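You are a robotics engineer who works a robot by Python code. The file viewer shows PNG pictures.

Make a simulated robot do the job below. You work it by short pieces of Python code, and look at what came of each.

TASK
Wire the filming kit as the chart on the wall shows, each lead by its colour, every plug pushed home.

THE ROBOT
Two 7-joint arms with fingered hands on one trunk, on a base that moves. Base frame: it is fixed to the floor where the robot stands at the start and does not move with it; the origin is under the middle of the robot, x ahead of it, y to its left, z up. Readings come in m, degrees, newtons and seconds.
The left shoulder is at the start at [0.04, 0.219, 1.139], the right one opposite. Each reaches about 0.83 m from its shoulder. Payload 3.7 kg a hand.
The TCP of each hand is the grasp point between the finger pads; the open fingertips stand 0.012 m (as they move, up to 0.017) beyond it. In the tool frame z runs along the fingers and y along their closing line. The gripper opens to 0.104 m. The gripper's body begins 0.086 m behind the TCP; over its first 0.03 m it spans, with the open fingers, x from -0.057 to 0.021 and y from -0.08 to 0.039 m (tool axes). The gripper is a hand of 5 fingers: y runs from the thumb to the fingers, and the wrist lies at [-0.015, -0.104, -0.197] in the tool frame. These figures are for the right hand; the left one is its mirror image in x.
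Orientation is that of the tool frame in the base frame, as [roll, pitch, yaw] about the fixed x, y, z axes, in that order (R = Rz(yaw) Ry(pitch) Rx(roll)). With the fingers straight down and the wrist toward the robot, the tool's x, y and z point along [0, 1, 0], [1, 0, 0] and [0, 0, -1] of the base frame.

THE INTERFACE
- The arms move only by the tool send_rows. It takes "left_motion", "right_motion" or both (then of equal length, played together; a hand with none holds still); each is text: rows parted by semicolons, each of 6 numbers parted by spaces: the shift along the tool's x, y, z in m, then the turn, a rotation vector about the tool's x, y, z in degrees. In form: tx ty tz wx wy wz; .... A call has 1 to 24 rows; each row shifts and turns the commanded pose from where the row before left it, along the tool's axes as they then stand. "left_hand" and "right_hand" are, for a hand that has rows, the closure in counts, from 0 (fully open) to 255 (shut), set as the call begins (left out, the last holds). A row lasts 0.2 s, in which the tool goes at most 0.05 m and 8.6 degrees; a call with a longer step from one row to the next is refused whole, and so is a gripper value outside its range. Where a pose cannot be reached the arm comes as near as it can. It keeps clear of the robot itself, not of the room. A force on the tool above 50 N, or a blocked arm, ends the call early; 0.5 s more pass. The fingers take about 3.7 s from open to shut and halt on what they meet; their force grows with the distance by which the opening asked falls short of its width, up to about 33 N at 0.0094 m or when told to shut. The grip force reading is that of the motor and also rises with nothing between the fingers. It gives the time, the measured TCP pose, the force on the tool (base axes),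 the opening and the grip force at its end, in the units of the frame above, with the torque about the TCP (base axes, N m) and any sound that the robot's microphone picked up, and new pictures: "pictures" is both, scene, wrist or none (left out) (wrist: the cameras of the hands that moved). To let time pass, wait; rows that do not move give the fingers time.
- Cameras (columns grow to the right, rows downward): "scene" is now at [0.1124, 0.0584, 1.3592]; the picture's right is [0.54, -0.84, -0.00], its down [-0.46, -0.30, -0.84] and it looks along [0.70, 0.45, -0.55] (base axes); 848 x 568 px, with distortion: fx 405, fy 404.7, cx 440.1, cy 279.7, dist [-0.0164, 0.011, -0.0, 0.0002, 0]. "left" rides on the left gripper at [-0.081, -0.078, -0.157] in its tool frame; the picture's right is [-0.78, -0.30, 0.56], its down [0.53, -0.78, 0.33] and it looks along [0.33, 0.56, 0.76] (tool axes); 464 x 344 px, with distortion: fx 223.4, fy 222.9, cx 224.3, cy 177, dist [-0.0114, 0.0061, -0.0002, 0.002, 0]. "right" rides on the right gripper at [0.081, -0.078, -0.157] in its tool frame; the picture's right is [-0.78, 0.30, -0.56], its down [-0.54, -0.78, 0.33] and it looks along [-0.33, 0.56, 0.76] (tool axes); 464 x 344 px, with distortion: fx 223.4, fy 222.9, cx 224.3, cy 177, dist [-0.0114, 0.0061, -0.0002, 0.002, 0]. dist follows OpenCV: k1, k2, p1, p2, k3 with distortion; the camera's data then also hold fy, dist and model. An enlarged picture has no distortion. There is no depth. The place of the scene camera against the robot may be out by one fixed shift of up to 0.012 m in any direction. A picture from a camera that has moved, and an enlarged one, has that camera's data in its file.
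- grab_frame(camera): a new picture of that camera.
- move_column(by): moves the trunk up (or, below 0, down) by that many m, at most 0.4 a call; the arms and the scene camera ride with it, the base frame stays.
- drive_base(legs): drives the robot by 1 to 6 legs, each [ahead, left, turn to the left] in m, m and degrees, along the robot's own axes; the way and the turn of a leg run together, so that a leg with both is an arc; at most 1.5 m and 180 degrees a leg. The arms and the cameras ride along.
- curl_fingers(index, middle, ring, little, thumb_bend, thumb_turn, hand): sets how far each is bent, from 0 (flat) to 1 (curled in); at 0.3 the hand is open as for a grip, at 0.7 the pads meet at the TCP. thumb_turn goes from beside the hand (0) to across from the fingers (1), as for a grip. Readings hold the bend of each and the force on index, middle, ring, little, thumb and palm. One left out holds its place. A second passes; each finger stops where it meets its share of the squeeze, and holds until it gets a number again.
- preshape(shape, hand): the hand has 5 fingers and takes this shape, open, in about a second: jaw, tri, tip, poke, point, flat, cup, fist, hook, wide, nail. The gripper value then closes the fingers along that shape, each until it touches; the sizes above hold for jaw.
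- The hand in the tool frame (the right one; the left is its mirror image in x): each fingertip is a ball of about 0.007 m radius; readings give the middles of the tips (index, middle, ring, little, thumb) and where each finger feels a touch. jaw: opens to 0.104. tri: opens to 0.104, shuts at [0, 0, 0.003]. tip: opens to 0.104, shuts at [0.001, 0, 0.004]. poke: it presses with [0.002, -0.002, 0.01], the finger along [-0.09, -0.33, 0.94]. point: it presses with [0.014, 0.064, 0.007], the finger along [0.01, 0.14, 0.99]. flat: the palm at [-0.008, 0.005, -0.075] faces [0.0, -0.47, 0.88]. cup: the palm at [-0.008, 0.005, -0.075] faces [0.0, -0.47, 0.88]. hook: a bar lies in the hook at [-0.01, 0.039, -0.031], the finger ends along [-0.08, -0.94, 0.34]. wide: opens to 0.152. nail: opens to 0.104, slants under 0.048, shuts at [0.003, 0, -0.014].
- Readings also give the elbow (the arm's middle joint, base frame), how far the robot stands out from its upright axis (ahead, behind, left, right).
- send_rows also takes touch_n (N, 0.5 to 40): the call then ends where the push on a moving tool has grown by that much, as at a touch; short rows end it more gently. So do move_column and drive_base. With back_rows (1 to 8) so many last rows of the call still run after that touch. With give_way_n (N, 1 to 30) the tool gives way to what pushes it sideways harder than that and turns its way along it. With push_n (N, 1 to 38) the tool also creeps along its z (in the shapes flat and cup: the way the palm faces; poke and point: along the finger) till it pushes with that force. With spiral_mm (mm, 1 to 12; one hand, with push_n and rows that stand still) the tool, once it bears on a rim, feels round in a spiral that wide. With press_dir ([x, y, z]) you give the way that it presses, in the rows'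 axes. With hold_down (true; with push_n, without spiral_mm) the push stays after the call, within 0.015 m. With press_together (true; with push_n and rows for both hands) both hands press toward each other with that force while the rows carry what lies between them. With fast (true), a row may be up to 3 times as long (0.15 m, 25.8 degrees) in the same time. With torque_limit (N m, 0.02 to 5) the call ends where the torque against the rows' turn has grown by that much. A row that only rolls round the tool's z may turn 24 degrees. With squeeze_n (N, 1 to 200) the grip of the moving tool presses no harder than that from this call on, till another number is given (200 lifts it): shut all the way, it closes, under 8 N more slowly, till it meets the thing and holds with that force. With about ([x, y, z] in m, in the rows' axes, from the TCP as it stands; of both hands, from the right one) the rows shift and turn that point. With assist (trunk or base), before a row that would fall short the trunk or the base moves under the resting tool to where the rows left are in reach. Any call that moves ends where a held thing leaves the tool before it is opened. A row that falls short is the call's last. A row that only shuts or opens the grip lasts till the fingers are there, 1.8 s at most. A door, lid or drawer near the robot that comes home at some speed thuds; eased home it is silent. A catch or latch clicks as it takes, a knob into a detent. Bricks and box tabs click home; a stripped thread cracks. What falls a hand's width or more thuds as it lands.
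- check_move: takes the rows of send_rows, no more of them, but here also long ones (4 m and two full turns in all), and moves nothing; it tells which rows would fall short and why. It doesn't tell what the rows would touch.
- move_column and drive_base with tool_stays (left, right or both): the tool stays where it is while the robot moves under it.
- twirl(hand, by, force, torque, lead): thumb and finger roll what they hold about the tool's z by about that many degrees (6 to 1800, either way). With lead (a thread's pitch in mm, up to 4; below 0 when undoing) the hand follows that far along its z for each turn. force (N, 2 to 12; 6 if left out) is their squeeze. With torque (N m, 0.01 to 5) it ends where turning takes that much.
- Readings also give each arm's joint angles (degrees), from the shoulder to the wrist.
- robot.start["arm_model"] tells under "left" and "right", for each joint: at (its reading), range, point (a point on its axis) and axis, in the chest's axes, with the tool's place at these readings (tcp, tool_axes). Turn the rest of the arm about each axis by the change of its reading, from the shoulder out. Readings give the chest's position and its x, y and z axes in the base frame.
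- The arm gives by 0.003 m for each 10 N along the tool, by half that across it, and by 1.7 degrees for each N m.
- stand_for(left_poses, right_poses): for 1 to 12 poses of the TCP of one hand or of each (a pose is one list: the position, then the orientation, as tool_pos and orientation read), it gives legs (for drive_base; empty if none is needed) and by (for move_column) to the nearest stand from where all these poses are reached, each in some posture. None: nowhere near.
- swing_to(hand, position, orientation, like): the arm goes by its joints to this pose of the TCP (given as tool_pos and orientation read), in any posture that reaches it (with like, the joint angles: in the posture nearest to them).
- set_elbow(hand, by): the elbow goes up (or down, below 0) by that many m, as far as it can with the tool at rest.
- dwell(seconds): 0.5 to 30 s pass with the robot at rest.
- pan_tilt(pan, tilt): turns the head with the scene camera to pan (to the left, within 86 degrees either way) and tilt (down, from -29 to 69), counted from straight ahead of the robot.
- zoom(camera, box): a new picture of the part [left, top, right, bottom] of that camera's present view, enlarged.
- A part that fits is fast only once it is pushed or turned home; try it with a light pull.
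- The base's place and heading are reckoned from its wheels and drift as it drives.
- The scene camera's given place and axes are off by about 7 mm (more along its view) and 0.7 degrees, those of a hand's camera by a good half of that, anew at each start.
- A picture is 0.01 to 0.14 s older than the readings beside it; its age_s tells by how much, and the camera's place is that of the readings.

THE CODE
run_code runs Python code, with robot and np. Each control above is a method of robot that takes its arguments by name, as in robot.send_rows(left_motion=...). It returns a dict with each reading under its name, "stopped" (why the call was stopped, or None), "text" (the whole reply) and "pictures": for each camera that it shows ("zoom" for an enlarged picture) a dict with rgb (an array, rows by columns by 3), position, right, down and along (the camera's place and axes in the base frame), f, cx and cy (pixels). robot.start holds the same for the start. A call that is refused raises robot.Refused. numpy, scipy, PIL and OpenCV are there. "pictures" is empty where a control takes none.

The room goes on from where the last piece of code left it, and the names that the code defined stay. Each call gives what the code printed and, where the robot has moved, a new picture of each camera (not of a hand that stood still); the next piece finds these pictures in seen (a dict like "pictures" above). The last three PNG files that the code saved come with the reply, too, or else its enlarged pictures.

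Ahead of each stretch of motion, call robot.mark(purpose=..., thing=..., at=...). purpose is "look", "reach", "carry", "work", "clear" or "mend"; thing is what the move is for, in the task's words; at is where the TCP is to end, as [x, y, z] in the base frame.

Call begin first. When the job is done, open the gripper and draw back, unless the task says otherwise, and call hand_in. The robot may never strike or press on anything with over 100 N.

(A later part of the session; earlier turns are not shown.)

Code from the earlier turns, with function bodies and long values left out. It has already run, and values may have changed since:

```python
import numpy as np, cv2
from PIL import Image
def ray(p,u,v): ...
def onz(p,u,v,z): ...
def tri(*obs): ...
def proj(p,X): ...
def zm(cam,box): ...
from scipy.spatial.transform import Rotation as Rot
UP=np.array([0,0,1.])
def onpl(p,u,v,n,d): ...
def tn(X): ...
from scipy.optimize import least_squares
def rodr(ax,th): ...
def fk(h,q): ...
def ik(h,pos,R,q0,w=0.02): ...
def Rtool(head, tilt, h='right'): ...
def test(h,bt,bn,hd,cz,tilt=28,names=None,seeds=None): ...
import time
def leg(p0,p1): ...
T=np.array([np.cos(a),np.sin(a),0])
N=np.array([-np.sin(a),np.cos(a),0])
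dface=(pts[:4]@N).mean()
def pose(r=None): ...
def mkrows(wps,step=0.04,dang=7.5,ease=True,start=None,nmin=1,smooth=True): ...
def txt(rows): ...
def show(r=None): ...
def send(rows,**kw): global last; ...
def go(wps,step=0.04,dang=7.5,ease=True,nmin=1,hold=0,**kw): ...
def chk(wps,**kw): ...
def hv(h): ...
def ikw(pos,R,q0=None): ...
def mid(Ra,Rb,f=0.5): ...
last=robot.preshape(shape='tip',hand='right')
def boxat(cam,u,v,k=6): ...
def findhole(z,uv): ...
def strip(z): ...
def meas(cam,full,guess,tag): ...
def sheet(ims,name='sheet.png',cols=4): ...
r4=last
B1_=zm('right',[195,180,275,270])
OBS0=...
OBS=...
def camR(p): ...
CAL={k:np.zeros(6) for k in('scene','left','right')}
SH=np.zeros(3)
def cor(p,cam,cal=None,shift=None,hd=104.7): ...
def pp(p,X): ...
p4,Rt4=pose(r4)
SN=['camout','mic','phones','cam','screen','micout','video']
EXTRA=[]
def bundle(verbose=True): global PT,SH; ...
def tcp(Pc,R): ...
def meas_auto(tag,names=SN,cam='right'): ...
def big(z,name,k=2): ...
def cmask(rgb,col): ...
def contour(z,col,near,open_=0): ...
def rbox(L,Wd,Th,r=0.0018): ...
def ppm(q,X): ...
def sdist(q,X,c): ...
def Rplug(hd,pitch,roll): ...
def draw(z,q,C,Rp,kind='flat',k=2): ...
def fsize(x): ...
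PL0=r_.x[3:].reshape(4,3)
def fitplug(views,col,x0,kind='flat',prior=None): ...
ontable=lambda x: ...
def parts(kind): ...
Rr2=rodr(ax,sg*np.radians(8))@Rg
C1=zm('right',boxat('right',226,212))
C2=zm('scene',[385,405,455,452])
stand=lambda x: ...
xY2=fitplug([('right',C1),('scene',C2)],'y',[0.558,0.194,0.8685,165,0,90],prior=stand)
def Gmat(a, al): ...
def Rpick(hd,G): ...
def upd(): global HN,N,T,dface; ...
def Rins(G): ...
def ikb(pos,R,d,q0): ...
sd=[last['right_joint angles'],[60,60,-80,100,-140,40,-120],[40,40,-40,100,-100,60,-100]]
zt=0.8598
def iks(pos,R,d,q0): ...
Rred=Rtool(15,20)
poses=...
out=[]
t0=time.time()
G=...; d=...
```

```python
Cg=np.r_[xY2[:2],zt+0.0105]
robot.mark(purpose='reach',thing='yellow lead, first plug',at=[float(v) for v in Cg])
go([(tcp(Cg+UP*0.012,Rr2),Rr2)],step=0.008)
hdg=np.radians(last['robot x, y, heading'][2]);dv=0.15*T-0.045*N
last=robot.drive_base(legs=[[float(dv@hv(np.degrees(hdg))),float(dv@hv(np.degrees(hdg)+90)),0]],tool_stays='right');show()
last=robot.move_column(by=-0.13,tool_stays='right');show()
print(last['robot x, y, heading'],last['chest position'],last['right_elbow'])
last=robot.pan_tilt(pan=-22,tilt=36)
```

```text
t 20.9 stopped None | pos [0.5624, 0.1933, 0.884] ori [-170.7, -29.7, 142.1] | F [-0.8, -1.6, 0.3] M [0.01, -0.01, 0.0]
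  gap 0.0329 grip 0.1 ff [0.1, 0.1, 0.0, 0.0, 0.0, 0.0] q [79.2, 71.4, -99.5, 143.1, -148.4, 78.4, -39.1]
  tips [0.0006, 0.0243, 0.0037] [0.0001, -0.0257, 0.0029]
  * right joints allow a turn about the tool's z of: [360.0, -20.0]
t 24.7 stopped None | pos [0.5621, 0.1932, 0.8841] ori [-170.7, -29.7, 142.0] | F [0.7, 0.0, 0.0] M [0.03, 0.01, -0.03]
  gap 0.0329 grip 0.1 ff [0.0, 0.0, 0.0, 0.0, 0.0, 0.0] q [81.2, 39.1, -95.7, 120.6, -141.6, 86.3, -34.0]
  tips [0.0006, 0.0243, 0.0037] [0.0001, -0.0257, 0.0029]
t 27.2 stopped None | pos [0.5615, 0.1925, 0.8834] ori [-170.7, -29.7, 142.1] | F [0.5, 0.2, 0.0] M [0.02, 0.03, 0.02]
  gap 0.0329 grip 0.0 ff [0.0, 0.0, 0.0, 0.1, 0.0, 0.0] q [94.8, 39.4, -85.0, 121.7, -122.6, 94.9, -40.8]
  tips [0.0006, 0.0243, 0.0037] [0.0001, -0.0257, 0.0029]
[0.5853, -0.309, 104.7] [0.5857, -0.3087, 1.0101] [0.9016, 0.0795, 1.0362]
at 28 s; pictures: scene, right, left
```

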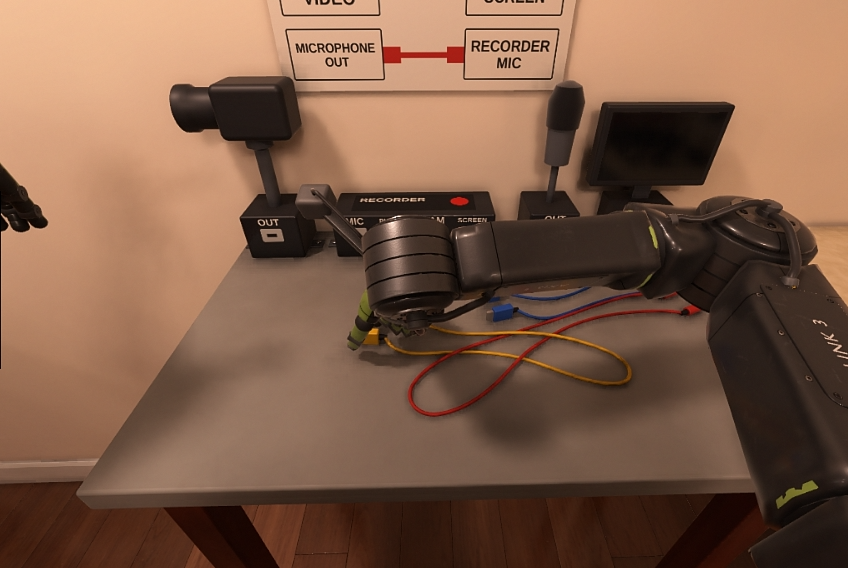

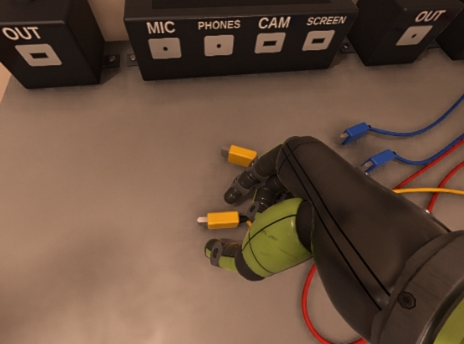

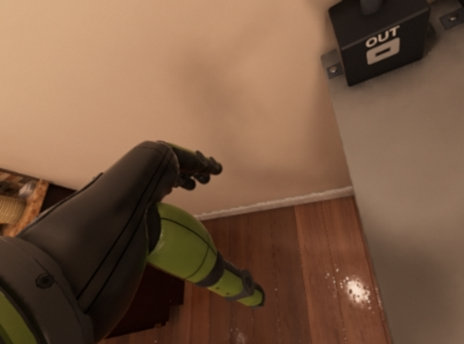

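```python
# one list for all views: cam,name,pic,u,v,tag ; STAND[tag]=stand number
STAND={o[5]:1 for o in OBS}
for o in OBS0: OBS.append((o[0],o[1],strip(o[2]),o[3],o[4],o[0]+'0'));STAND[o[0]+'0']=0
HEAD={0:0,1:104.7,2:104.7};CUR=2;ODS={0:[.02,.02,.03],1:[.008,.008,.01]}
KNT=[('right',strip(B1_),435/2,130/2,p4+Rt4@np.array(r4['right_fingertips'][0]),0.0008)]
def meas(cam,full,guess,tag,tol=45):
    out=[];STAND[tag]=CUR;msg=[]
    for nm,(u,v) in guess.items():
        z=zm(cam,boxat(cam,u,v));o,d=ray(full,u,v);uv=proj(z,o+d)[0]
        b=findhole(z,uv);ok=b is not None and b[0]<tol;msg.append(f'{nm}:{b[0]:.0f}' if ok else f'{nm}:-')
        if ok:
            OBS.append((cam,nm,strip(z),b[1],b[2],tag))
            im=z['rgb'].copy();cv2.drawMarker(im,(int(round(b[1])),int(round(b[2]))),(0,255,0),cv2.MARKER_CROSS,9,1)
            im=cv2.getRectSubPix(im,(200,150),(b[1],b[2]));cv2.putText(im,tag+' '+nm,(2,12),0,0.45,(0,255,0));out.append(im)
    print(cam,tag,' '.join(msg));return out
def bundle(verbose=True):
    global SH,PT,VW
    names=sorted({o[1] for o in OBS});tags=sorted({o[5] for o in OBS});cams=['scene','left','right']
    ni=np.array([names.index(o[1]) for o in OBS]);ti=np.array([tags.index(o[5]) for o in OBS]);ci=np.array([cams.index(o[0]) for o in OBS]);si=np.array([STAND[o[5]] for o in OBS])
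    Rc=np.array([camR(o[2]) for o in OBS]);Pc=np.array([o[2]['position'] for o in OBS]);uv=np.array([[(o[3]-o[2]['cx'])/o[2]['f'],(o[4]-o[2]['cy'])/o[2]['f']] for o in OBS])
    sg=np.array([0.0006 if o[1] in SN else 0.0013 for o in OBS])[:,None]
    RH=np.array([rodr(UP,np.radians(HEAD[k])) for k in si])*(ci==0)[:,None,None]
    a,b=21+3*CUR,21+3*CUR+6*len(tags);piv=np.array([0.5,-0.28,0])
    def f(x,rep=False):
        cal=x[:18].reshape(3,6);sh=x[18:21];od=x[21:a].reshape(-1,3);vw=x[a:b].reshape(-1,6);P=x[b:].reshape(-1,3)
        oc=np.vstack([np.cumsum(od[::-1],0)[::-1],np.zeros(3)])[si];X=P[ni]-piv;c,s_=np.cos(oc[:,2]),np.sin(oc[:,2])
        X=np.stack([c*X[:,0]-s_*X[:,1]+oc[:,0],s_*X[:,0]+c*X[:,1]+oc[:,1],X[:,2]],1)+piv
        k=cal[ci]+vw[ti];Xc=np.einsum('nij,ni->nj',Rc,X-Pc-RH@sh)-k[:,:3];Xc=Rot.from_rotvec(-k[:,3:]).apply(Xc)
        e=(Xc[:,:2]/Xc[:,2:]-uv);res=[(e/sg).ravel()]
        if rep:
            for o,ee,s1 in zip(OBS,e,sg):
                if np.linalg.norm(ee)>3*s1: print('   outlier',o[0],o[1],o[5],np.round(ee*1000,1))
        for cam,p,u,v,Xk,s1 in KNT:
            q=cor(p,cam,cal[cams.index(cam)],sh);ee=(pp(q,Xk)-[u,v])/p['f']*np.linalg.norm(Xk-q['position']);res.append(ee/s1)
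            if rep: print('   known',cam,np.round(ee*1000,1))
        res+=[cal[0]/[.004,.004,.006,.008,.008,.008],sh/0.005,(od/np.array([ODS[i] for i in range(CUR)])).ravel(),(cal[1:]/[.0025,.0025,.0035,.005,.005,.005]).ravel(),(vw/[.0005,.0005,.0005,.0015,.0015,.0015]).ravel()]
        Pd=dict(zip(names,P));Sx=np.array([Pd[n] for n in SN])
        res+=[(Sx[:,2]-Sx[:,2].mean())/0.0003,(Sx[:,1]-np.polyval(np.polyfit(Sx[:,0],Sx[:,1],1),Sx[:,0]))/0.0002]
        for fn in EXTRA: res.append(np.atleast_1d(fn(Pd)))
        return np.concatenate(res)
    X0=[PT[n] if n in PT else onz(*[o for o in OBS if o[1]==n][-1][2:5],0.87) for n in names]
    r=least_squares(f,np.r_[np.zeros(b),np.ravel(X0)],loss='soft_l1',f_scale=2.5,x_scale=1e-3,max_nfev=30);x=r.x
    CAL.update(dict(zip(cams,x[:18].reshape(3,6))));SH=x[18:21];PT=dict(zip(names,x[b:].reshape(-1,3)));VW=dict(zip(tags,x[a:b].reshape(-1,6)));upd()
    sdv=np.sqrt(np.diag(np.linalg.inv(r.jac.T@r.jac)))[b:].reshape(-1,3)
    if verbose:
        f(x,True);print('cost',round(r.cost,1),len(OBS)*2,'right',CAL['right'],'od',x[21:a],'HN',round(HN,2))
        for n in SN: print(n,PT[n],tn(PT[n]),np.round(sdv[names.index(n)]*1000,1))
ims=meas_auto('r7')+meas_auto('s7',['camout'],'scene')+meas_auto('l7',['camout'],'left');bundle();sheet(ims)
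zt=PT['cam'][2]-0.0425
C1=zm('right',boxat('right',222,218));C2=zm('scene',[335,312,405,359])
xY2=fitplug([('right',C1),('scene',C2)],'y',[0.558,0.194,0.8685,165,0,90],prior=stand)
```

```text
right r7 camout:12 mic:11 phones:12 cam:12 screen:12 micout:12
scene s7 camout:7
left l7 camout:3
   known right [ 0.7 -0.2]
cost 14.8 134 right [-0.002  -0.0015  0.0003  0.0003 -0.0047 -0.0013] od [-0.0007 -0.0073 -0.0138 -0.0014 -0.0007 -0.0006] HN 83.51
camout [0.4108 0.412  0.9032] [0.3616 0.4558 0.9032] [1.1 1.9 2. ]
mic [0.5452 0.3967 0.9031] [0.4968 0.4558 0.9031] [1.1 1.7 2. ]
phones [0.6068 0.3897 0.9031] [0.5588 0.4558 0.9031] [1.1 1.7 2. ]
cam [0.6683 0.3827 0.9032] [0.6207 0.4558 0.9032] [1.3 1.7 2. ]
screen [0.7298 0.3757 0.9032] [0.6826 0.4558 0.9032] [1.4 1.7 2. ]
micout [0.8607 0.3608 0.9031] [0.8144 0.4558 0.9031] [1.9 1.9 2.1]
video [1.0143 0.3433 0.9031] [0.969  0.4558 0.9031] [2.5 2.3 2.1]
fit [  0.5616   0.1957   0.8682 169.5169  -0.0411  90.0379] cost 229.8 n 397
at 28 s; pictures: sheet.png, fit0.png, fit1.png
```

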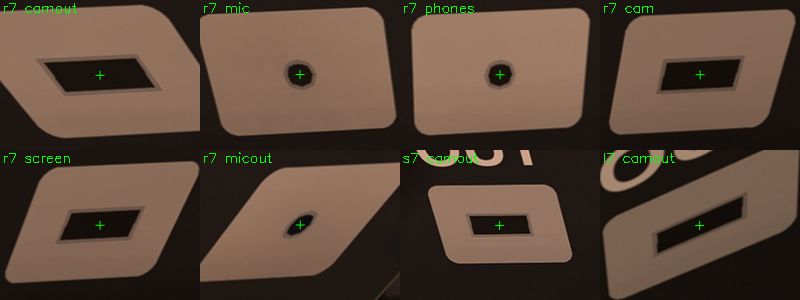

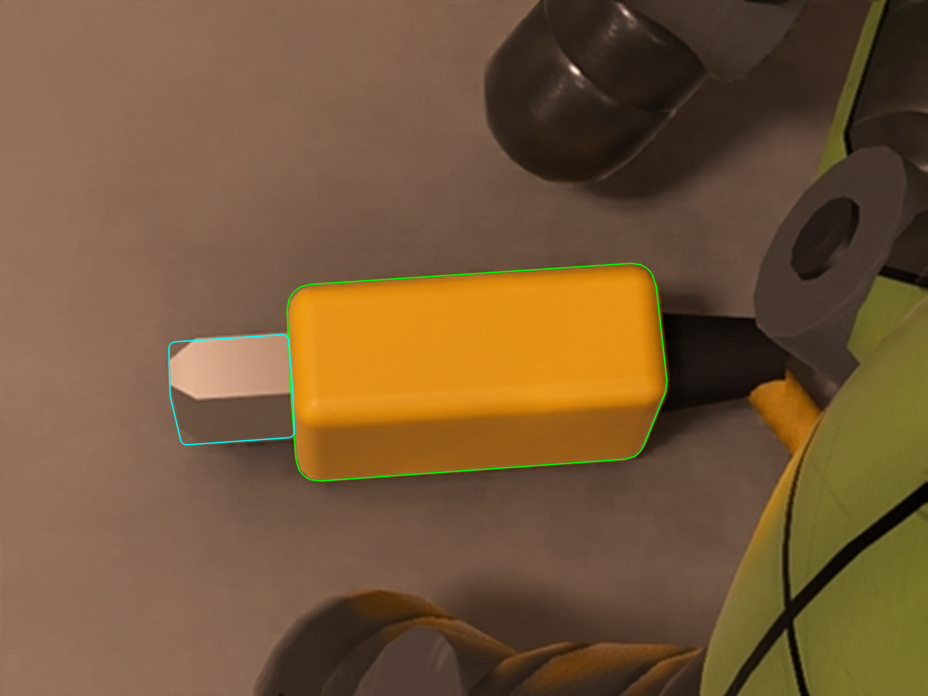

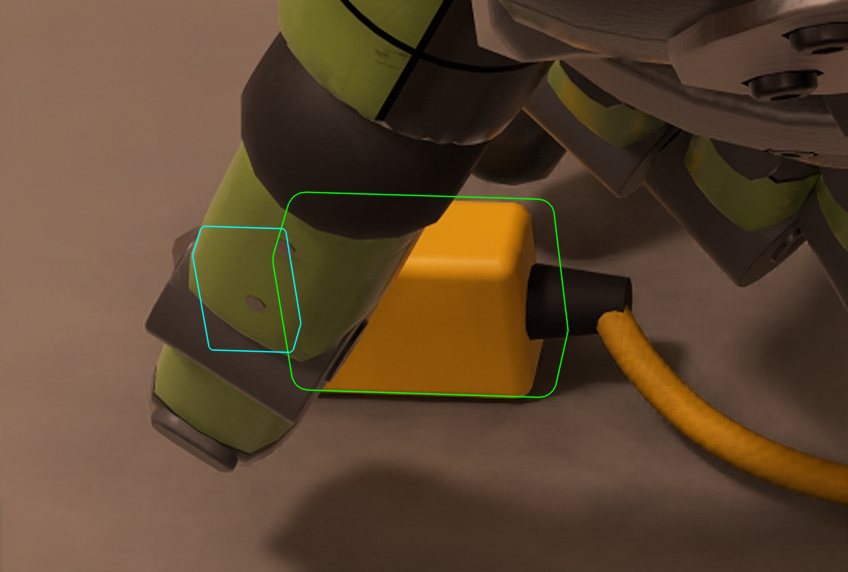

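```python
p,R=pose()
def toolpt(z,cam,u,v,xv):
    q=cor(z,cam);X=onpl(q,u,v,R[:,0],p@R[:,0]+xv);return R.T@(X-p)
for xv in (-0.001,-0.004): print('middle disc',toolpt(C1,'right',825/2,238/2,xv),toolpt(C1,'right',757/2,300/2,xv))
C3=zm('scene',[340,285,450,358]);C4=zm('right',[205,140,305,240])
def overlay(z,cam,pts,k=1):
    im=cv2.resize(z['rgb'],None,fx=k,fy=k,interpolation=cv2.INTER_CUBIC);q=cor(z,cam)
    for X in pts:
        W_=p+R@np.array(X);u,v=pp(q,W_);cv2.circle(im,(int(u*k),int(v*k)),int(k*q['f']*0.007/np.linalg.norm(W_-q['position'])),(0,255,0),1)
    return im
Image.fromarray(overlay(C3,'scene',last['right_fingertips'])).save('a.png');Image.fromarray(overlay(C4,'right',last['right_fingertips'],2)).save('b.png')
for xv in (-0.018,-0.034,-0.048): print(xv,toolpt(C2,'scene',620+24,195,xv),toolpt(C2,'scene',740+24,285,xv),toolpt(C2,'scene',787+24,245,xv))
```

```text
middle disc [-0.001   0.0019 -0.0345] [-0.001  -0.0013 -0.029 ]
middle disc [-0.004   0.0047 -0.0301] [-0.004   0.0015 -0.0244]
-0.018 [-0.018   0.0058 -0.0178] [-0.018   0.2405  0.2246] [-0.018   0.2717  0.2417]
-0.034 [-0.034  -0.142  -0.1722] [-0.034  -0.0078 -0.0337] [-0.034   0.01   -0.0239]
-0.048 [-0.048  -0.2713 -0.3074] [-0.048  -0.2252 -0.2598] [-0.048  -0.219  -0.2564]
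at 28 s; pictures: a.png, b.png
```

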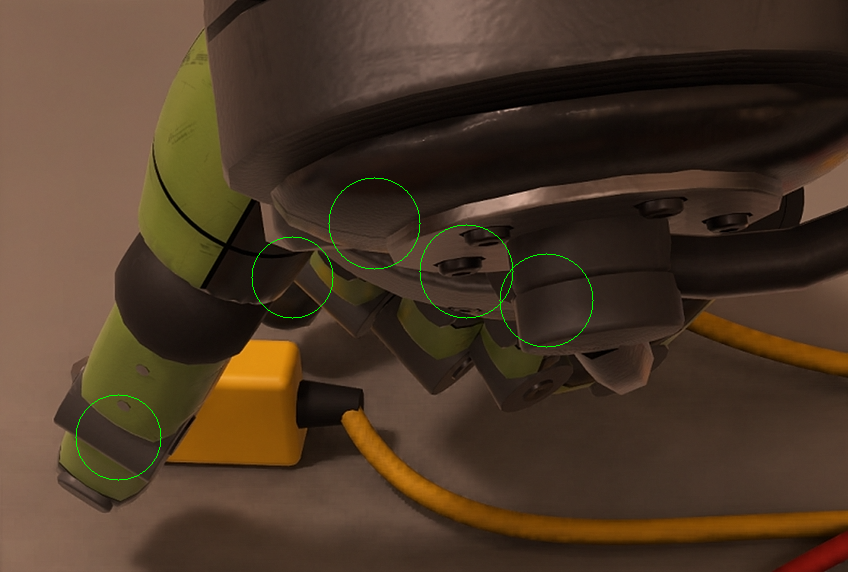

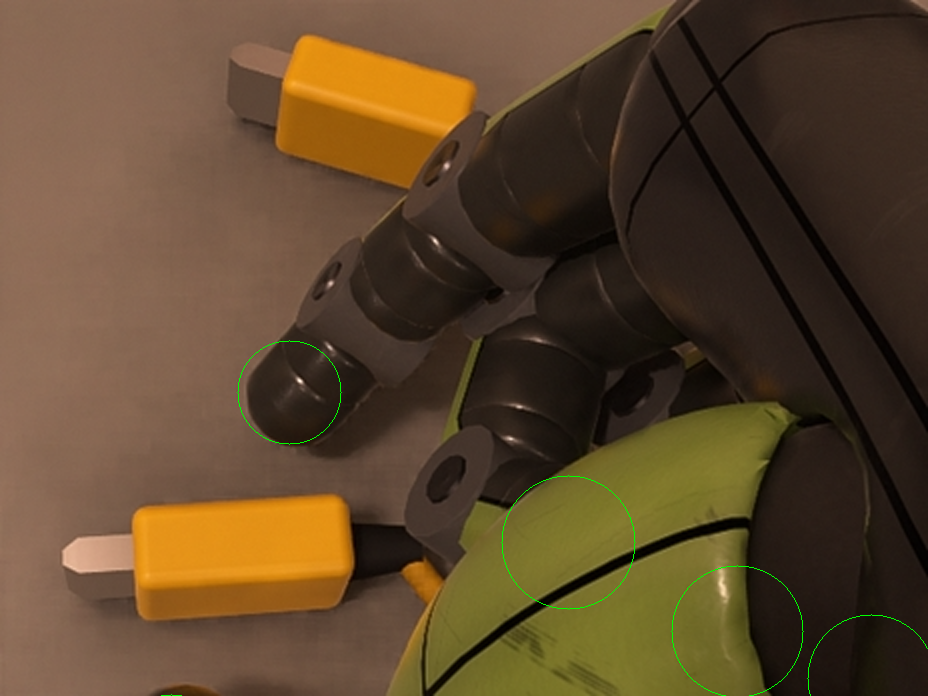

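```python
G0=Gmat(40,15)
Rp=Rpick(xY2[3],G0);Cg=np.r_[xY2[:2],0.8692]-0.001*hv(xY2[3])
print(ikw(tcp(Cg,Rp),Rp))
robot.mark(purpose='reach',thing='yellow lead, first plug',at=[float(v) for v in tcp(Cg,Rp)])
go([(tcp(Cg,Rp),Rp)],step=0.005,dang=6,right_hand=185)
p,R=pose();tips=np.array(last['right_fingertips'])[[0,4]];print('pinch-centre error',Rplug(xY2[3],0,0).T@(p+R@tips.mean(0)-Cg))
C1=zm('right',boxat('right',222,222))
x=fitplug([('right',C1)],'y',xY2,prior=lambda x:[x[4]/0.1,(x[5]-90)/0.1])
print('tips in plug frame',(tips@R.T+p-x[:3])@Rplug(x[3],0,0))
```

```text
(array([  96.,   46., -102.,  133., -155.,   82.,  -38.]), np.float64(0.0), np.float64(9.1))
t 30.1 stopped None | pos [0.5647, 0.1929, 0.8751] ori [165.0, -40.4, 170.0] | F [0.9, -2.0, 5.6] M [-0.14, 0.1, 0.02]
  gap 0.0293 grip 0.0 ff [0.0, 0.0, 0.0, 0.0, 6.3, 0.1] q [89.3, 47.6, -94.2, 134.3, -155.8, 83.9, -42.8]
  tips [0.0004, 0.0213, 0.0039] [0.0035, -0.022, 0.0028]
  * right_touch: [-, -, -, -, [-0.0021, -0.0245, 0.0124]]
  * right joints allow a turn about the tool's z of: [310.0, -10.0]
pinch-centre error [0.001  0.0017 0.0046]
fit [  0.5602   0.1968   0.8678 169.6047  -0.0085  90.0078] cost 83.1 n 202
tips in plug frame [[-0.0058 -0.0185  0.0089]
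 [ 0.0028  0.0236  0.0031]]
at 30 s; pictures: scene, right, fit0.png
```

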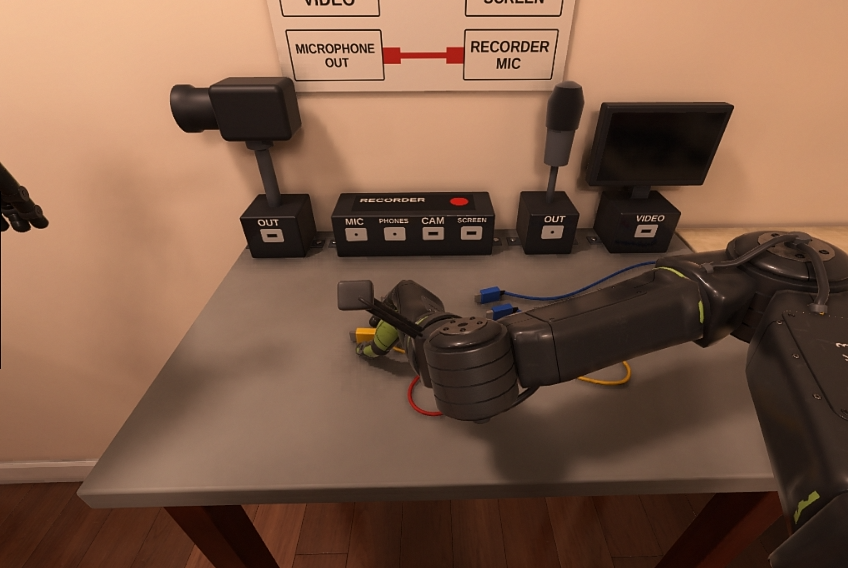

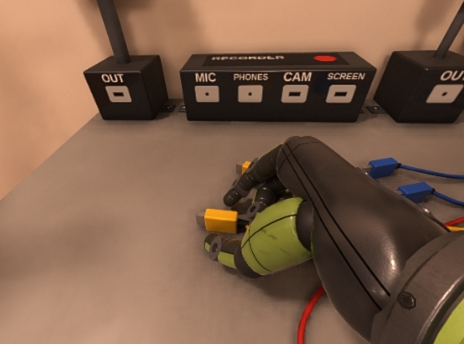

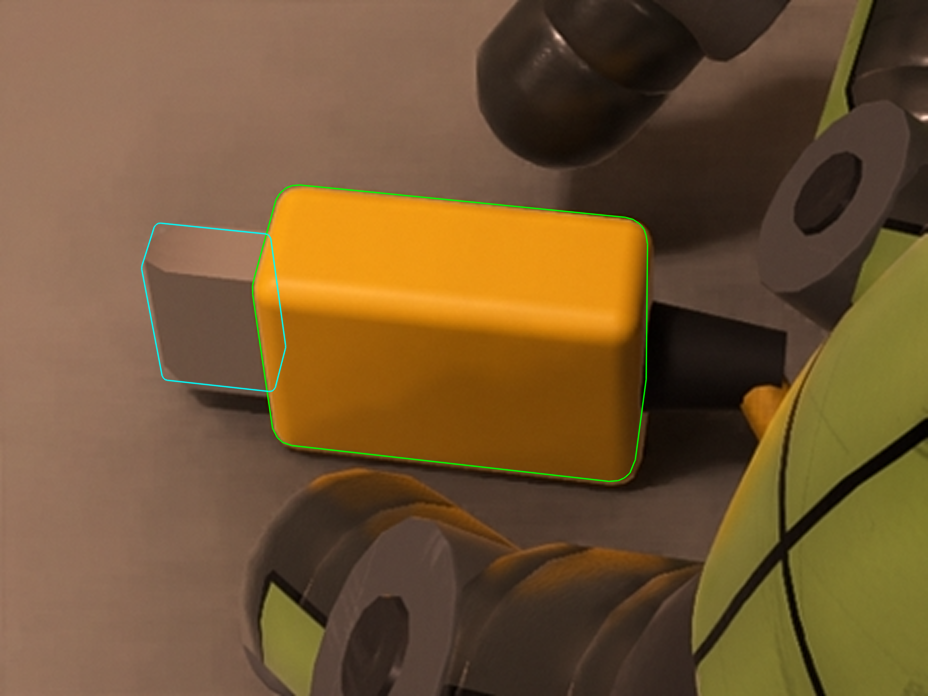

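```python
pn,Rn=pose();print('table z',(pn+Rn@np.array([-0.0021,-0.0245,0.0124]))[2])
rC4=dict(right_tool_pos=[0.5615,0.1925,0.8834],right_orientation=[-170.7,-29.7,142.1]);p,R=pose(rC4)
for xv in (0.008,0.011,0.014): print(xv,'DIP',toolpt(C4,'right',327/2,282/2,xv),'PIP',toolpt(C4,'right',440/2,165/2,xv))
ims=meas_auto('r8')+meas_auto('s8',SN,'scene')
EXTRA.append(lambda P:[(P['cam'][2]-0.9023)/0.001,(P['y1boot'][2]-0.8695)/0.001])
bundle();zt=0.86
```

```text
table z 0.8597886730423273
0.008 DIP [ 0.008   0.032  -0.0115] PIP [ 0.008   0.0427 -0.0299]
0.011 DIP [ 0.011   0.0275 -0.0174] PIP [ 0.011   0.0378 -0.0351]
0.014 DIP [ 0.014   0.0231 -0.0233] PIP [ 0.014   0.0329 -0.0403]
right r8 camout:8 mic:7 phones:7 cam:7 screen:8 micout:10
scene s8 camout:5 mic:6 phones:7 cam:7 screen:7 micout:6 video:5
   known right [ 0.6 -0.9]
cost 20.3 160 right [-0.002  -0.0008  0.0005  0.0002 -0.004   0.0004] od [-0.0006 -0.0073 -0.0133 -0.0004 -0.0006  0.0003] HN 83.37
camout [0.4111 0.4112 0.9034] [0.3609 0.4559 0.9034] [1.  1.4 0.8]
mic [0.5452 0.3956 0.9034] [0.4958 0.4559 0.9034] [0.9 1.2 0.8]
phones [0.6066 0.3884 0.9034] [0.5577 0.4559 0.9034] [1.  1.2 0.8]
cam [0.668  0.3813 0.9034] [0.6195 0.4559 0.9034] [1.1 1.2 0.8]
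screen [0.7294 0.3741 0.9034] [0.6813 0.4559 0.9034] [1.2 1.2 0.8]
micout [0.8599 0.359  0.9033] [0.8127 0.4559 0.9033] [1.5 1.4 0.8]
video [1.0133 0.3411 0.9033] [0.9671 0.4559 0.9033] [2.1 1.7 0.8]
at 30 s; pictures: 120_zoom.png, 121_zoom.png, 122_zoom.png
```

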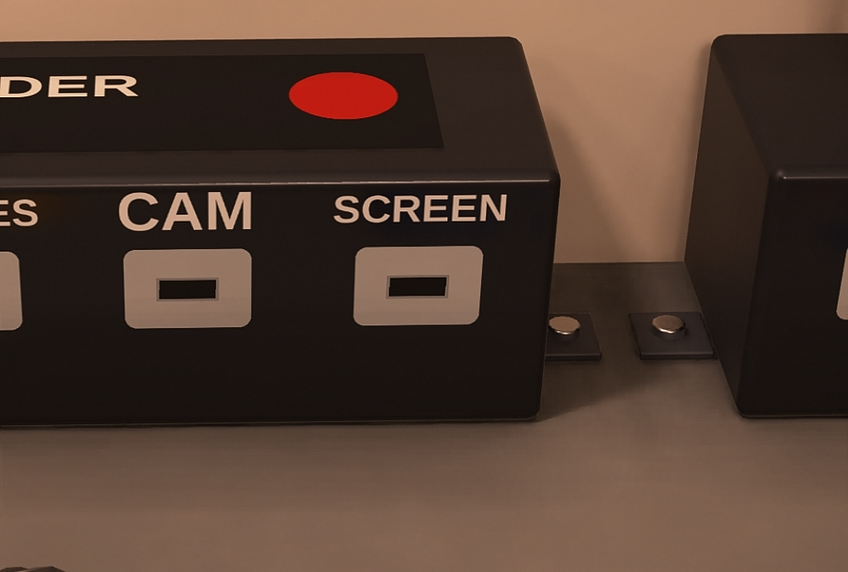

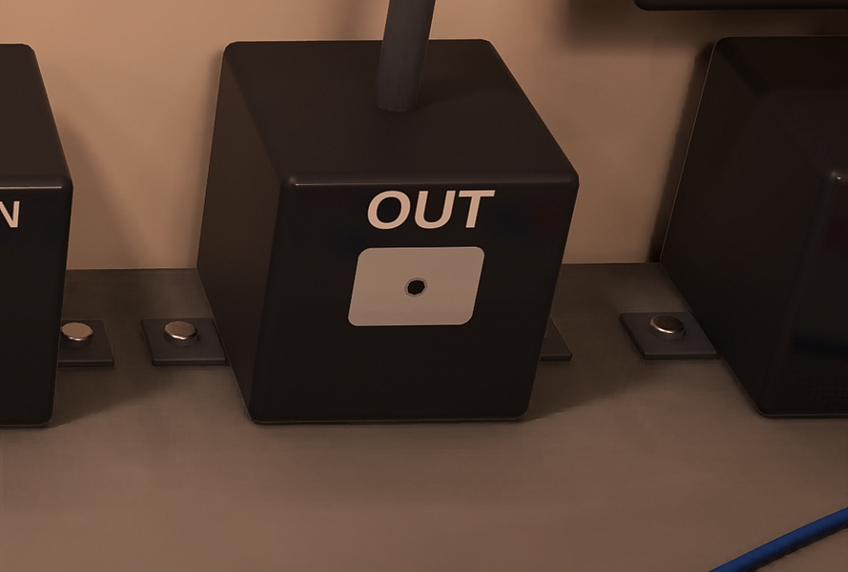

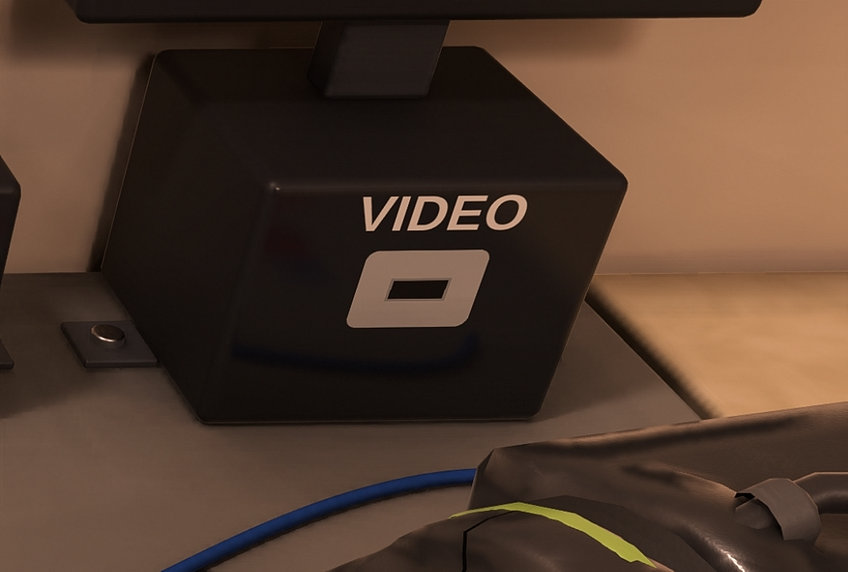

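```python
OFF=np.array([0.0003,0.0002,0.0034])
def Rpk(hd,a=40,yaw=11,roll=6):
    return rodr(UP,np.radians(-yaw))@rodr(hv(hd),np.radians(-roll))@Rtool(hd,a)
Rp=Rpk(169.6,42);Cg=np.array([0.5607,0.1952,0.8738])-0.001*hv(169.6)
print(ikw(tcp(Cg,Rp),Rp),np.degrees(Rot.from_matrix(pose()[1].T@Rp).magnitude()))
go([(tcp(Cg,Rp),Rp)],step=0.004,dang=4,right_hand=200)
p,R=pose();print('centre error',Rplug(169.6,0,0).T@(p+R@OFF-Cg))
```

```text
(array([  96.,   47.,  -99.,  132., -149.,   80.,  -38.]), np.float64(0.0), np.float64(11.8)) 5.594317529620464
t 31.2 stopped None | pos [0.5646, 0.1958, 0.8723] ori [171.5, -41.3, 163.9] | F [0.5, -0.2, 0.7] M [0.0, 0.01, -0.04]
  gap 0.0204 grip 3.5 ff [1.4, 0.0, 0.1, 0.0, 1.5, 0.0] q [89.3, 47.9, -92.1, 132.8, -150.3, 82.9, -41.5]
  tips [0.0011, 0.0123, 0.002] [0.0033, -0.0116, 0.0006]
  * right_touch: [[0.0023, 0.0058, 0.0016], -, -, -, [0.0026, -0.0048, 0.0009]]
  * right joints allow a turn about the tool's z of: [260.0, -20.0]
centre error [-0.0004 -0.0022 -0.0038]
at 31 s; pictures: scene, right
```

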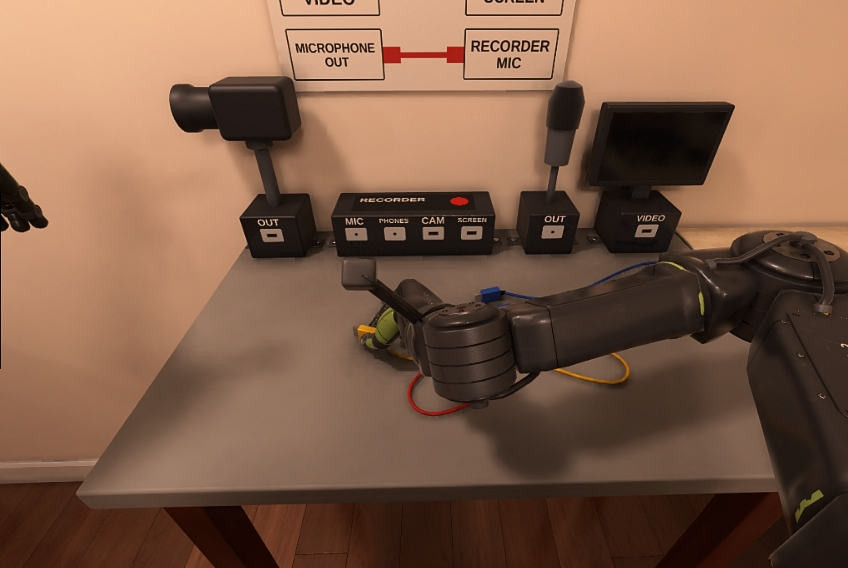

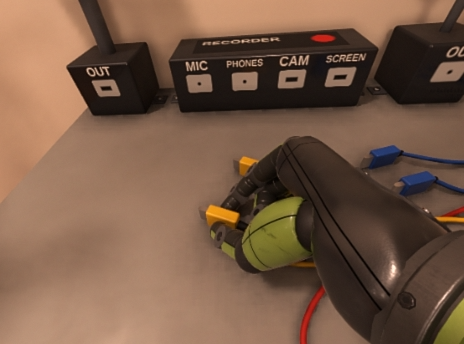

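```python
def inhand(x):
    p,R=pose();Rp_=Rplug(*x[3:]);tips=np.array(last['right_fingertips'])[[0,4]]
    print('tips in plug frame (idx,thumb)',((tips@R.T+p-x[:3])@Rp_).round(4).tolist())
    Ct=R.T@(x[:3]-p);Gt=R.T@Rp_;print('plug centre in tool',Ct,'axis',Gt[:,0],'normal',Gt[:,2]);return Ct,Gt
C1=zm('right',boxat('right',222,218));C2=zm('scene',[335,305,405,352]);big(C2,'b.png',1)
x=fitplug([('right',C1)],'y',[0.561,0.197,0.87,162,0,-90]);Ct,Gt=inhand(x)
print(last['right_bend'])
```

```text
fit [  0.5618   0.1985   0.8677 152.5752  -0.3431 -86.904 ] cost 80.7 n 172
tips in plug frame (idx,thumb) [[-0.0004, -0.0058, -0.0107], [-0.0021, -0.0043, 0.0133]]
plug centre in tool [-0.0004  0.0009  0.0059] axis [0.7327 0.0979 0.6735] normal [ 0.1832 -0.9814 -0.0566]
[0.68, 0.98, 1.0, 1.0, 0.63, 1.0]
at 31 s; pictures: b.png, fit0.png
```

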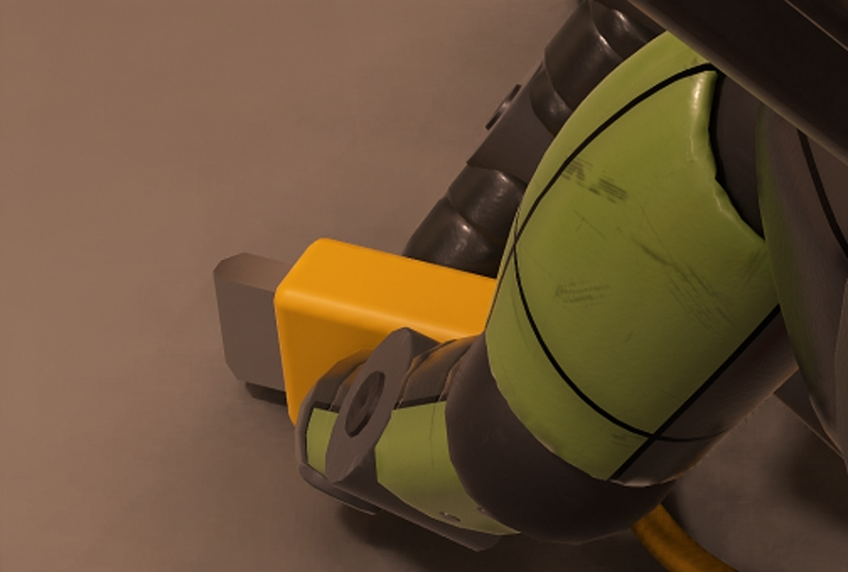

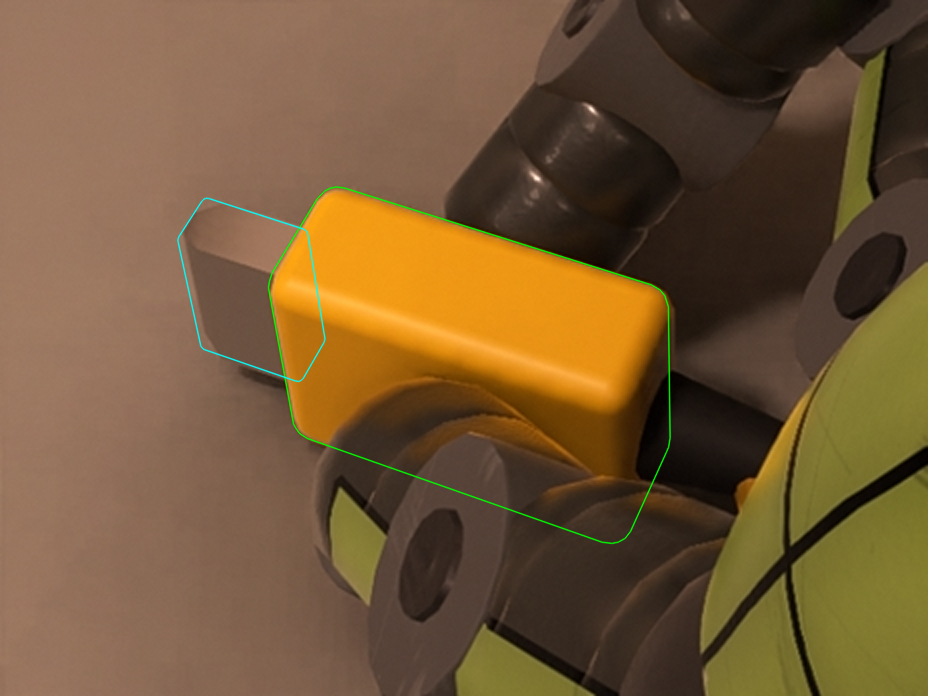

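```python
DIM=np.array([0.028,0.020,0.011])*0.988
stand=lambda x:[(x[2]-zt-0.010)/0.0001,x[4]/0.1,(abs(x[5])-90)/0.1]
x=fitplug([('right',C1)],'y',x,prior=stand)
CMD=list(pose())
_mk=mkrows
def send(rows,**kw):
    global last
    last=robot.send_rows(right_motion=txt(rows),**kw);show()
    p,R=CMD
    for r_ in rows: p=p+R@r_[:3];R=R@Rot.from_rotvec(r_[3:],degrees=True).as_matrix()
    pm,Rm=pose();print('  meas-cmd (t,n,z mm)',np.round(tn(pm-p)*1000,1),'deg',np.round(tn(Rot.from_matrix(Rm@R.T).as_rotvec(degrees=True)),1))
    CMD[:]=(pm,Rm) if (last['stopped'] or 'push_n' in kw or 'give_way_n' in kw) else (p,R)
    return last
def go(wps,step=0.04,dang=7.5,ease=True,nmin=1,hold=0,frommeas=False,**kw):
    rows=mkrows(wps,step,dang,ease,start=None if frommeas else tuple(CMD),nmin=nmin)+[np.zeros(6)]*hold
    assert len(rows)<=24,len(rows)
    return send(rows,**kw)
Rp=Rpk(x[3],48,15,6);Cg=np.r_[x[:2],0.8745]+0.0008*hv(x[3]+90)
print(ikw(tcp(Cg,Rp),Rp))
robot.mark(purpose='mend',thing='yellow lead, first plug (set the grip angle)',at=[float(v) for v in tcp(Cg,Rp)])
send([np.zeros(6)],right_hand=185)
go([(tcp(Cg,Rp),Rp)],step=0.004,dang=6)
C1=zm('right',boxat('right',222,218))
x=fitplug([('right',C1)],'y',x,prior=stand);Ct,Gt=inhand(x)
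```

```text
fit [  0.5619   0.1972   0.8701 153.2368   0.1046 -89.8457] cost 105.4 n 175
(array([ 115.,   28., -122.,  131., -141.,   92.,    1.]), np.float64(0.0), np.float64(13.1))
t 32.4 stopped None | pos [0.5643, 0.1953, 0.8729] ori [171.5, -41.3, 163.9] | F [0.3, 0.6, 1.0] M [-0.05, -0.02, 0.01]
  gap 0.0273 grip 0.0 ff [0.1, 0.0, 0.0, 0.0, 2.1, 0.1] q [89.3, 47.8, -92.1, 132.8, -150.3, 83.0, -41.5]
  tips [-0.0001, 0.0199, 0.0043] [0.001, -0.0198, 0.0033]
  * left_mean force: [0.07, 0.1, -0.04]
  * right_mean force: [0.27, 0.27, 0.31]
  * right_touch: [-, -, -, -, [-0.0032, -0.0224, 0.0105]]
  * right joints allow a turn about the tool's z of: [260.0, -20.0]
  meas-cmd (t,n,z mm) [-0.2 -0.5  0.6] deg [0. 0. 0.]
t 33.9 stopped None | pos [0.563, 0.1939, 0.8783] ori [171.4, -47.5, 144.6] | F [-0.1, -0.7, 1.0] M [0.01, 0.0, 0.01]
  gap 0.0287 grip 0.0 ff [0.1, 0.0, 0.1, 0.0, 0.1, 0.0] q [91.9, 35.4, -96.5, 131.8, -151.4, 105.5, -18.6]
  tips [0.0001, 0.0215, 0.0038] [-0.0009, -0.0233, 0.003]
  * right joints allow a turn about the tool's z of: [290.0, -20.0]
  meas-cmd (t,n,z mm) [-0.3 -0.5  1.8] deg [-0.3 -0.  -0. ]
fit [  0.5617   0.1993   0.8699 158.5185   0.0063 -90.0162] cost 62.1 n 195
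tips in plug frame (idx,thumb) [[-0.008, -0.0081, -0.0168], [0.0063, -0.0033, 0.0255]]
plug centre in tool [-0.0033  0.0023  0.0092] axis [ 0.6558 -0.3448  0.6715] normal [-0.1627 -0.9332 -0.3203]
at 34 s; pictures: scene, right, fit0.png
```

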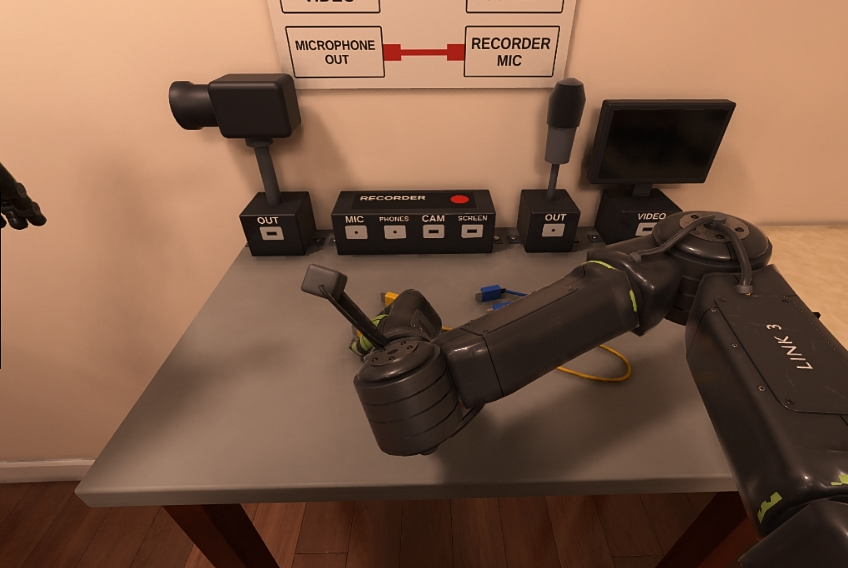

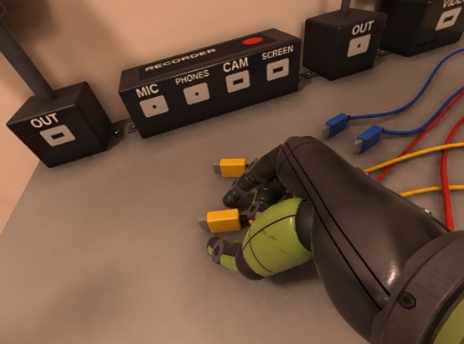

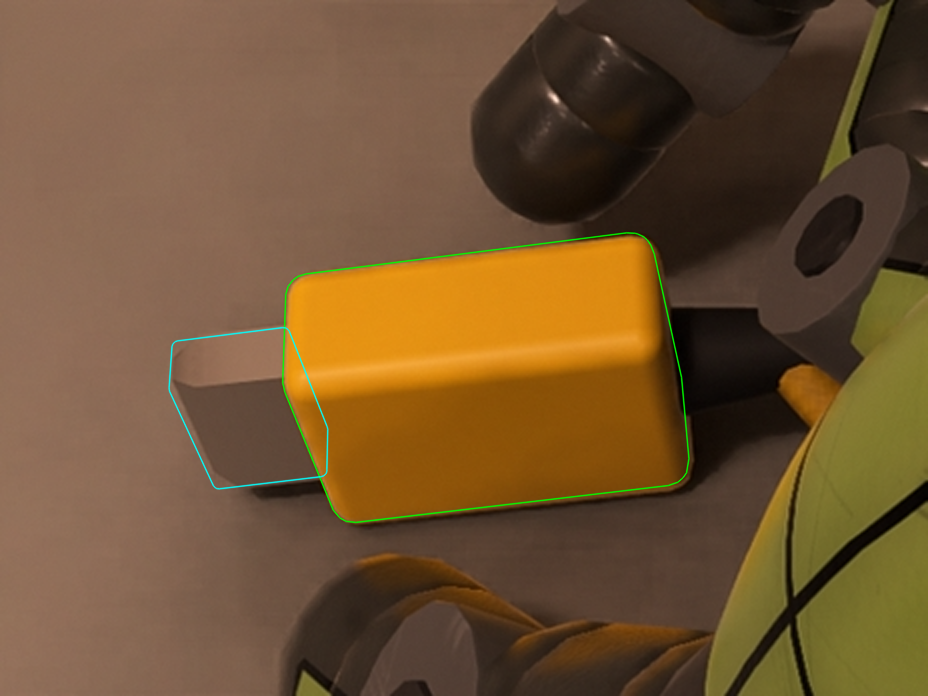

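```python
Rp=Rpk(x[3],48,17,6);Cg=np.r_[x[:2],0.8738]+0.0012*hv(x[3]+90)
robot.mark(purpose='reach',thing='yellow lead, first plug',at=[float(v) for v in tcp(Cg,Rp)])
go([(tcp(Cg,Rp),Rp)],step=0.005,dang=6,frommeas=True)
send([np.zeros(6)],right_hand=255,squeeze_n=18)
C1=zm('right',boxat('right',222,218))
def gripprior(x):
    p,R=pose();tips=np.array(last['right_fingertips'])[[0,4]].mean(0)
    return [((p+R@tips-x[:3])@Rplug(*x[3:])[:,2])/0.00015]
x=fitplug([('right',C1)],'y',x,prior=gripprior);Ct,Gt=inhand(x)
```

```text
t 34.6 stopped None | pos [0.5637, 0.1966, 0.8749] ori [170.9, -47.6, 148.4] | F [-0.2, 0.5, -0.3] M [-0.02, 0.02, 0.01]
  gap 0.0296 grip 0.0 ff [0.1, 0.0, 0.0, 0.1, 0.0, 0.0] q [93.1, 37.9, -98.8, 132.5, -153.0, 100.3, -20.0]
  tips [0.0, 0.0215, 0.004] [0.0002, -0.0222, 0.0027]
  * right joints allow a turn about the tool's z of: [290.0, -20.0]
  meas-cmd (t,n,z mm) [0.3 0.  0.8] deg [-0.2 -0.1  0.1]
t 37.1 stopped None | pos [0.5637, 0.1962, 0.8747] ori [170.8, -47.6, 148.4] | F [0.6, -0.1, -0.6] M [0.01, 0.03, 0.01]
  gap 0.0055 grip 17.5 ff [16.3, 0.0, 0.0, 0.1, 16.4, 0.1] q [93.1, 37.9, -98.8, 132.6, -153.0, 100.3, -19.9]
  tips [0.0006, 0.007, 0.004] [0.0, -0.011, 0.003]
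  * left_mean force: [-0.07, 0.0, -0.05]
  * right_mean force: [-0.06, 0.09, -0.13]
  * right_touch: [[0.0017, 0.0043, 0.0034], -, -, -, [0.0015, -0.0074, 0.0029]]
  * right joints allow a turn about the tool's z of: [290.0, -20.0]
  meas-cmd (t,n,z mm) [ 0.3 -0.4  0.6] deg [-0.1 -0.2  0. ]
fit [   0.5606    0.196     0.8724  158.6684    8.059  -162.0005] cost 102.6 n 175
tips in plug frame (idx,thumb) [[-0.0016, 0.0084, -0.0038], [0.0023, -0.0075, 0.0037]]
plug centre in tool [ 0.0001 -0.0023  0.0031] axis [ 0.7605 -0.2741  0.5887] normal [-0.6441 -0.4341  0.6299]
at 37 s; pictures: scene, right, fit0.png
```

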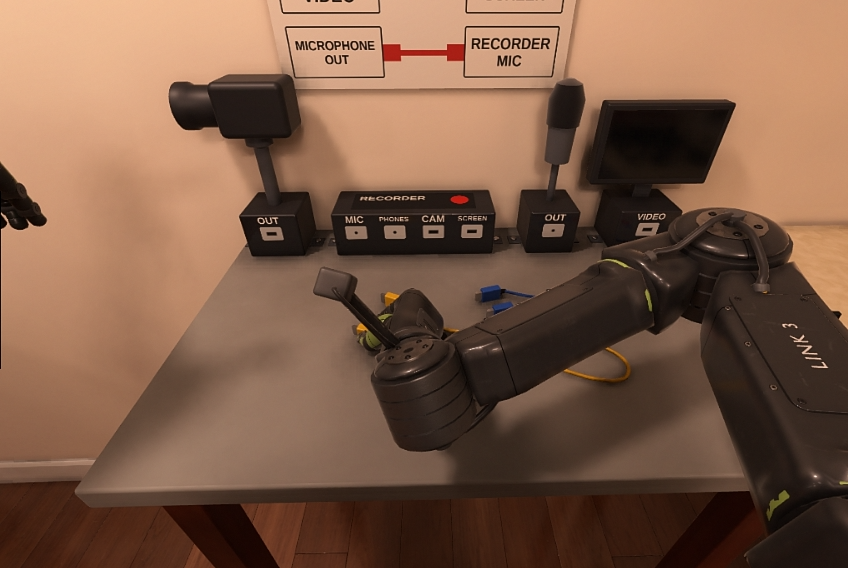

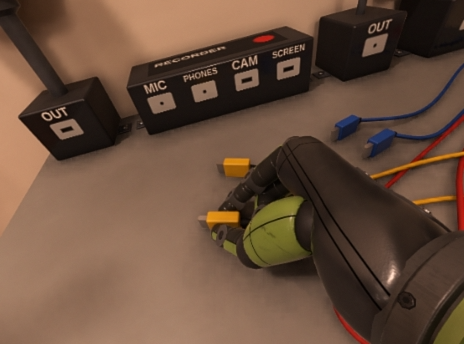

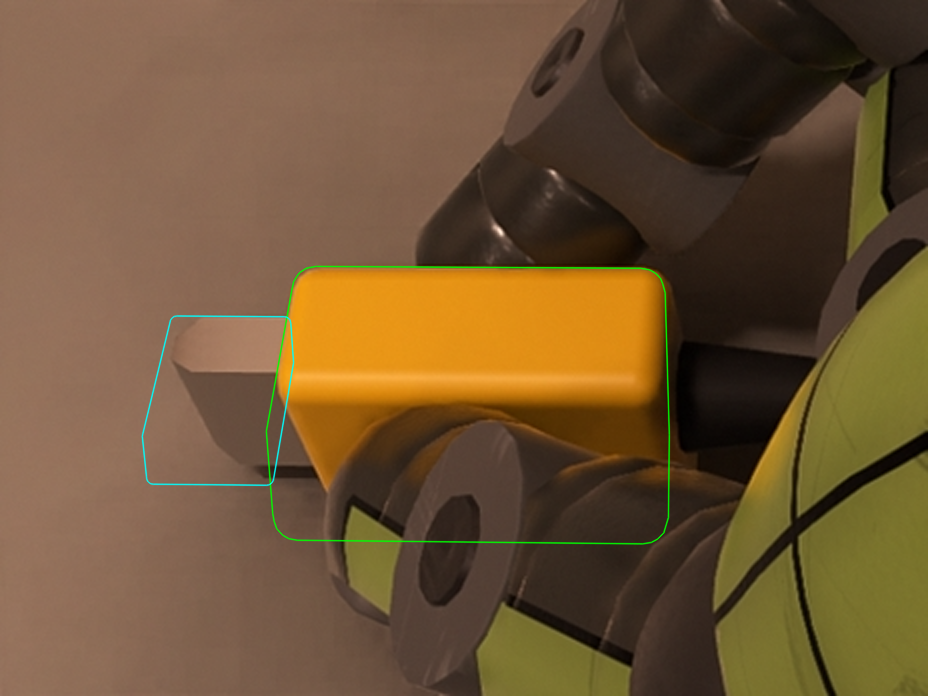

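```python
soft=lambda x:[(x[2]-zt-0.010)/0.0002,x[4]/0.7,(x[5]+90)/0.7]
x=fitplug([('right',C1)],'y',[0.561,0.197,0.87,155,0,-90],prior=soft);Ct,Gt=inhand(x)
HP=np.array([[0.005,0.040,-0.035],[-0.008,0.041,-0.08],[-0.028,0.04,-0.07],[-0.05,0.035,-0.08],[-0.03,0.033,-0.025],[0.02,0.039,-0.09]])
def lowest(Ct,Gt): return ((HP-Ct)@Gt[:,2]+0.043).round(4)
print('clearance over table',lowest(Ct,Gt))
TIPL=0.023
def at(name,back,up=0,side=0):
    R=Rplug(HN,0,0)@Gt.T;C=PT[name]-(TIPL+back)*N+up*UP+side*T
    return C-R@Ct,R
pI,RI=at('camout',0.025,0.006)
print('cam',tn(pI+RI@[0.081,-0.078,-0.157]),'wrist',tn(pI+RI@[-0.015,-0.104,-0.197]),'idx side',tn(pI+RI@[0.024,0.02,-0.07]))
p,R=CMD
wp=[(p+UP*0.03+hv(155)*0.01,R),(0.45*p+0.55*pI+UP*0.05,mid(R,RI,0.65)),(pI-0.025*N+UP*0.015,RI),(pI,RI)]
c=chk(wp,step=0.03)
```

```text
fit [  0.562    0.1974   0.8699 152.2238  -0.7104 -91.0768] cost 94.7 n 177
tips in plug frame (idx,thumb) [[-0.0001, -0.0031, -0.0075], [0.0021, -0.0018, 0.0103]]
plug centre in tool [-0.0021 -0.0006  0.0047] axis [ 0.6636 -0.185   0.7249] normal [-0.059  -0.9789 -0.1958]
clearance over table [0.0106 0.0192 0.0194 0.0275 0.0175 0.0214]
cam [0.5229 0.3602 1.0119] wrist [0.4755 0.2723 1.0508] idx side [0.4315 0.3673 0.9023]
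18 rows: every row is in reach
right fingertips at the last pose, as now bent (base frame): [[0.409, 0.363, 0.9], [0.437, 0.311, 0.924], [0.426, 0.297, 0.929], [0.42, 0.285, 0.931], [0.408, 0.365, 0.919]]
at 37 s; pictures: scene, fit0.png
```

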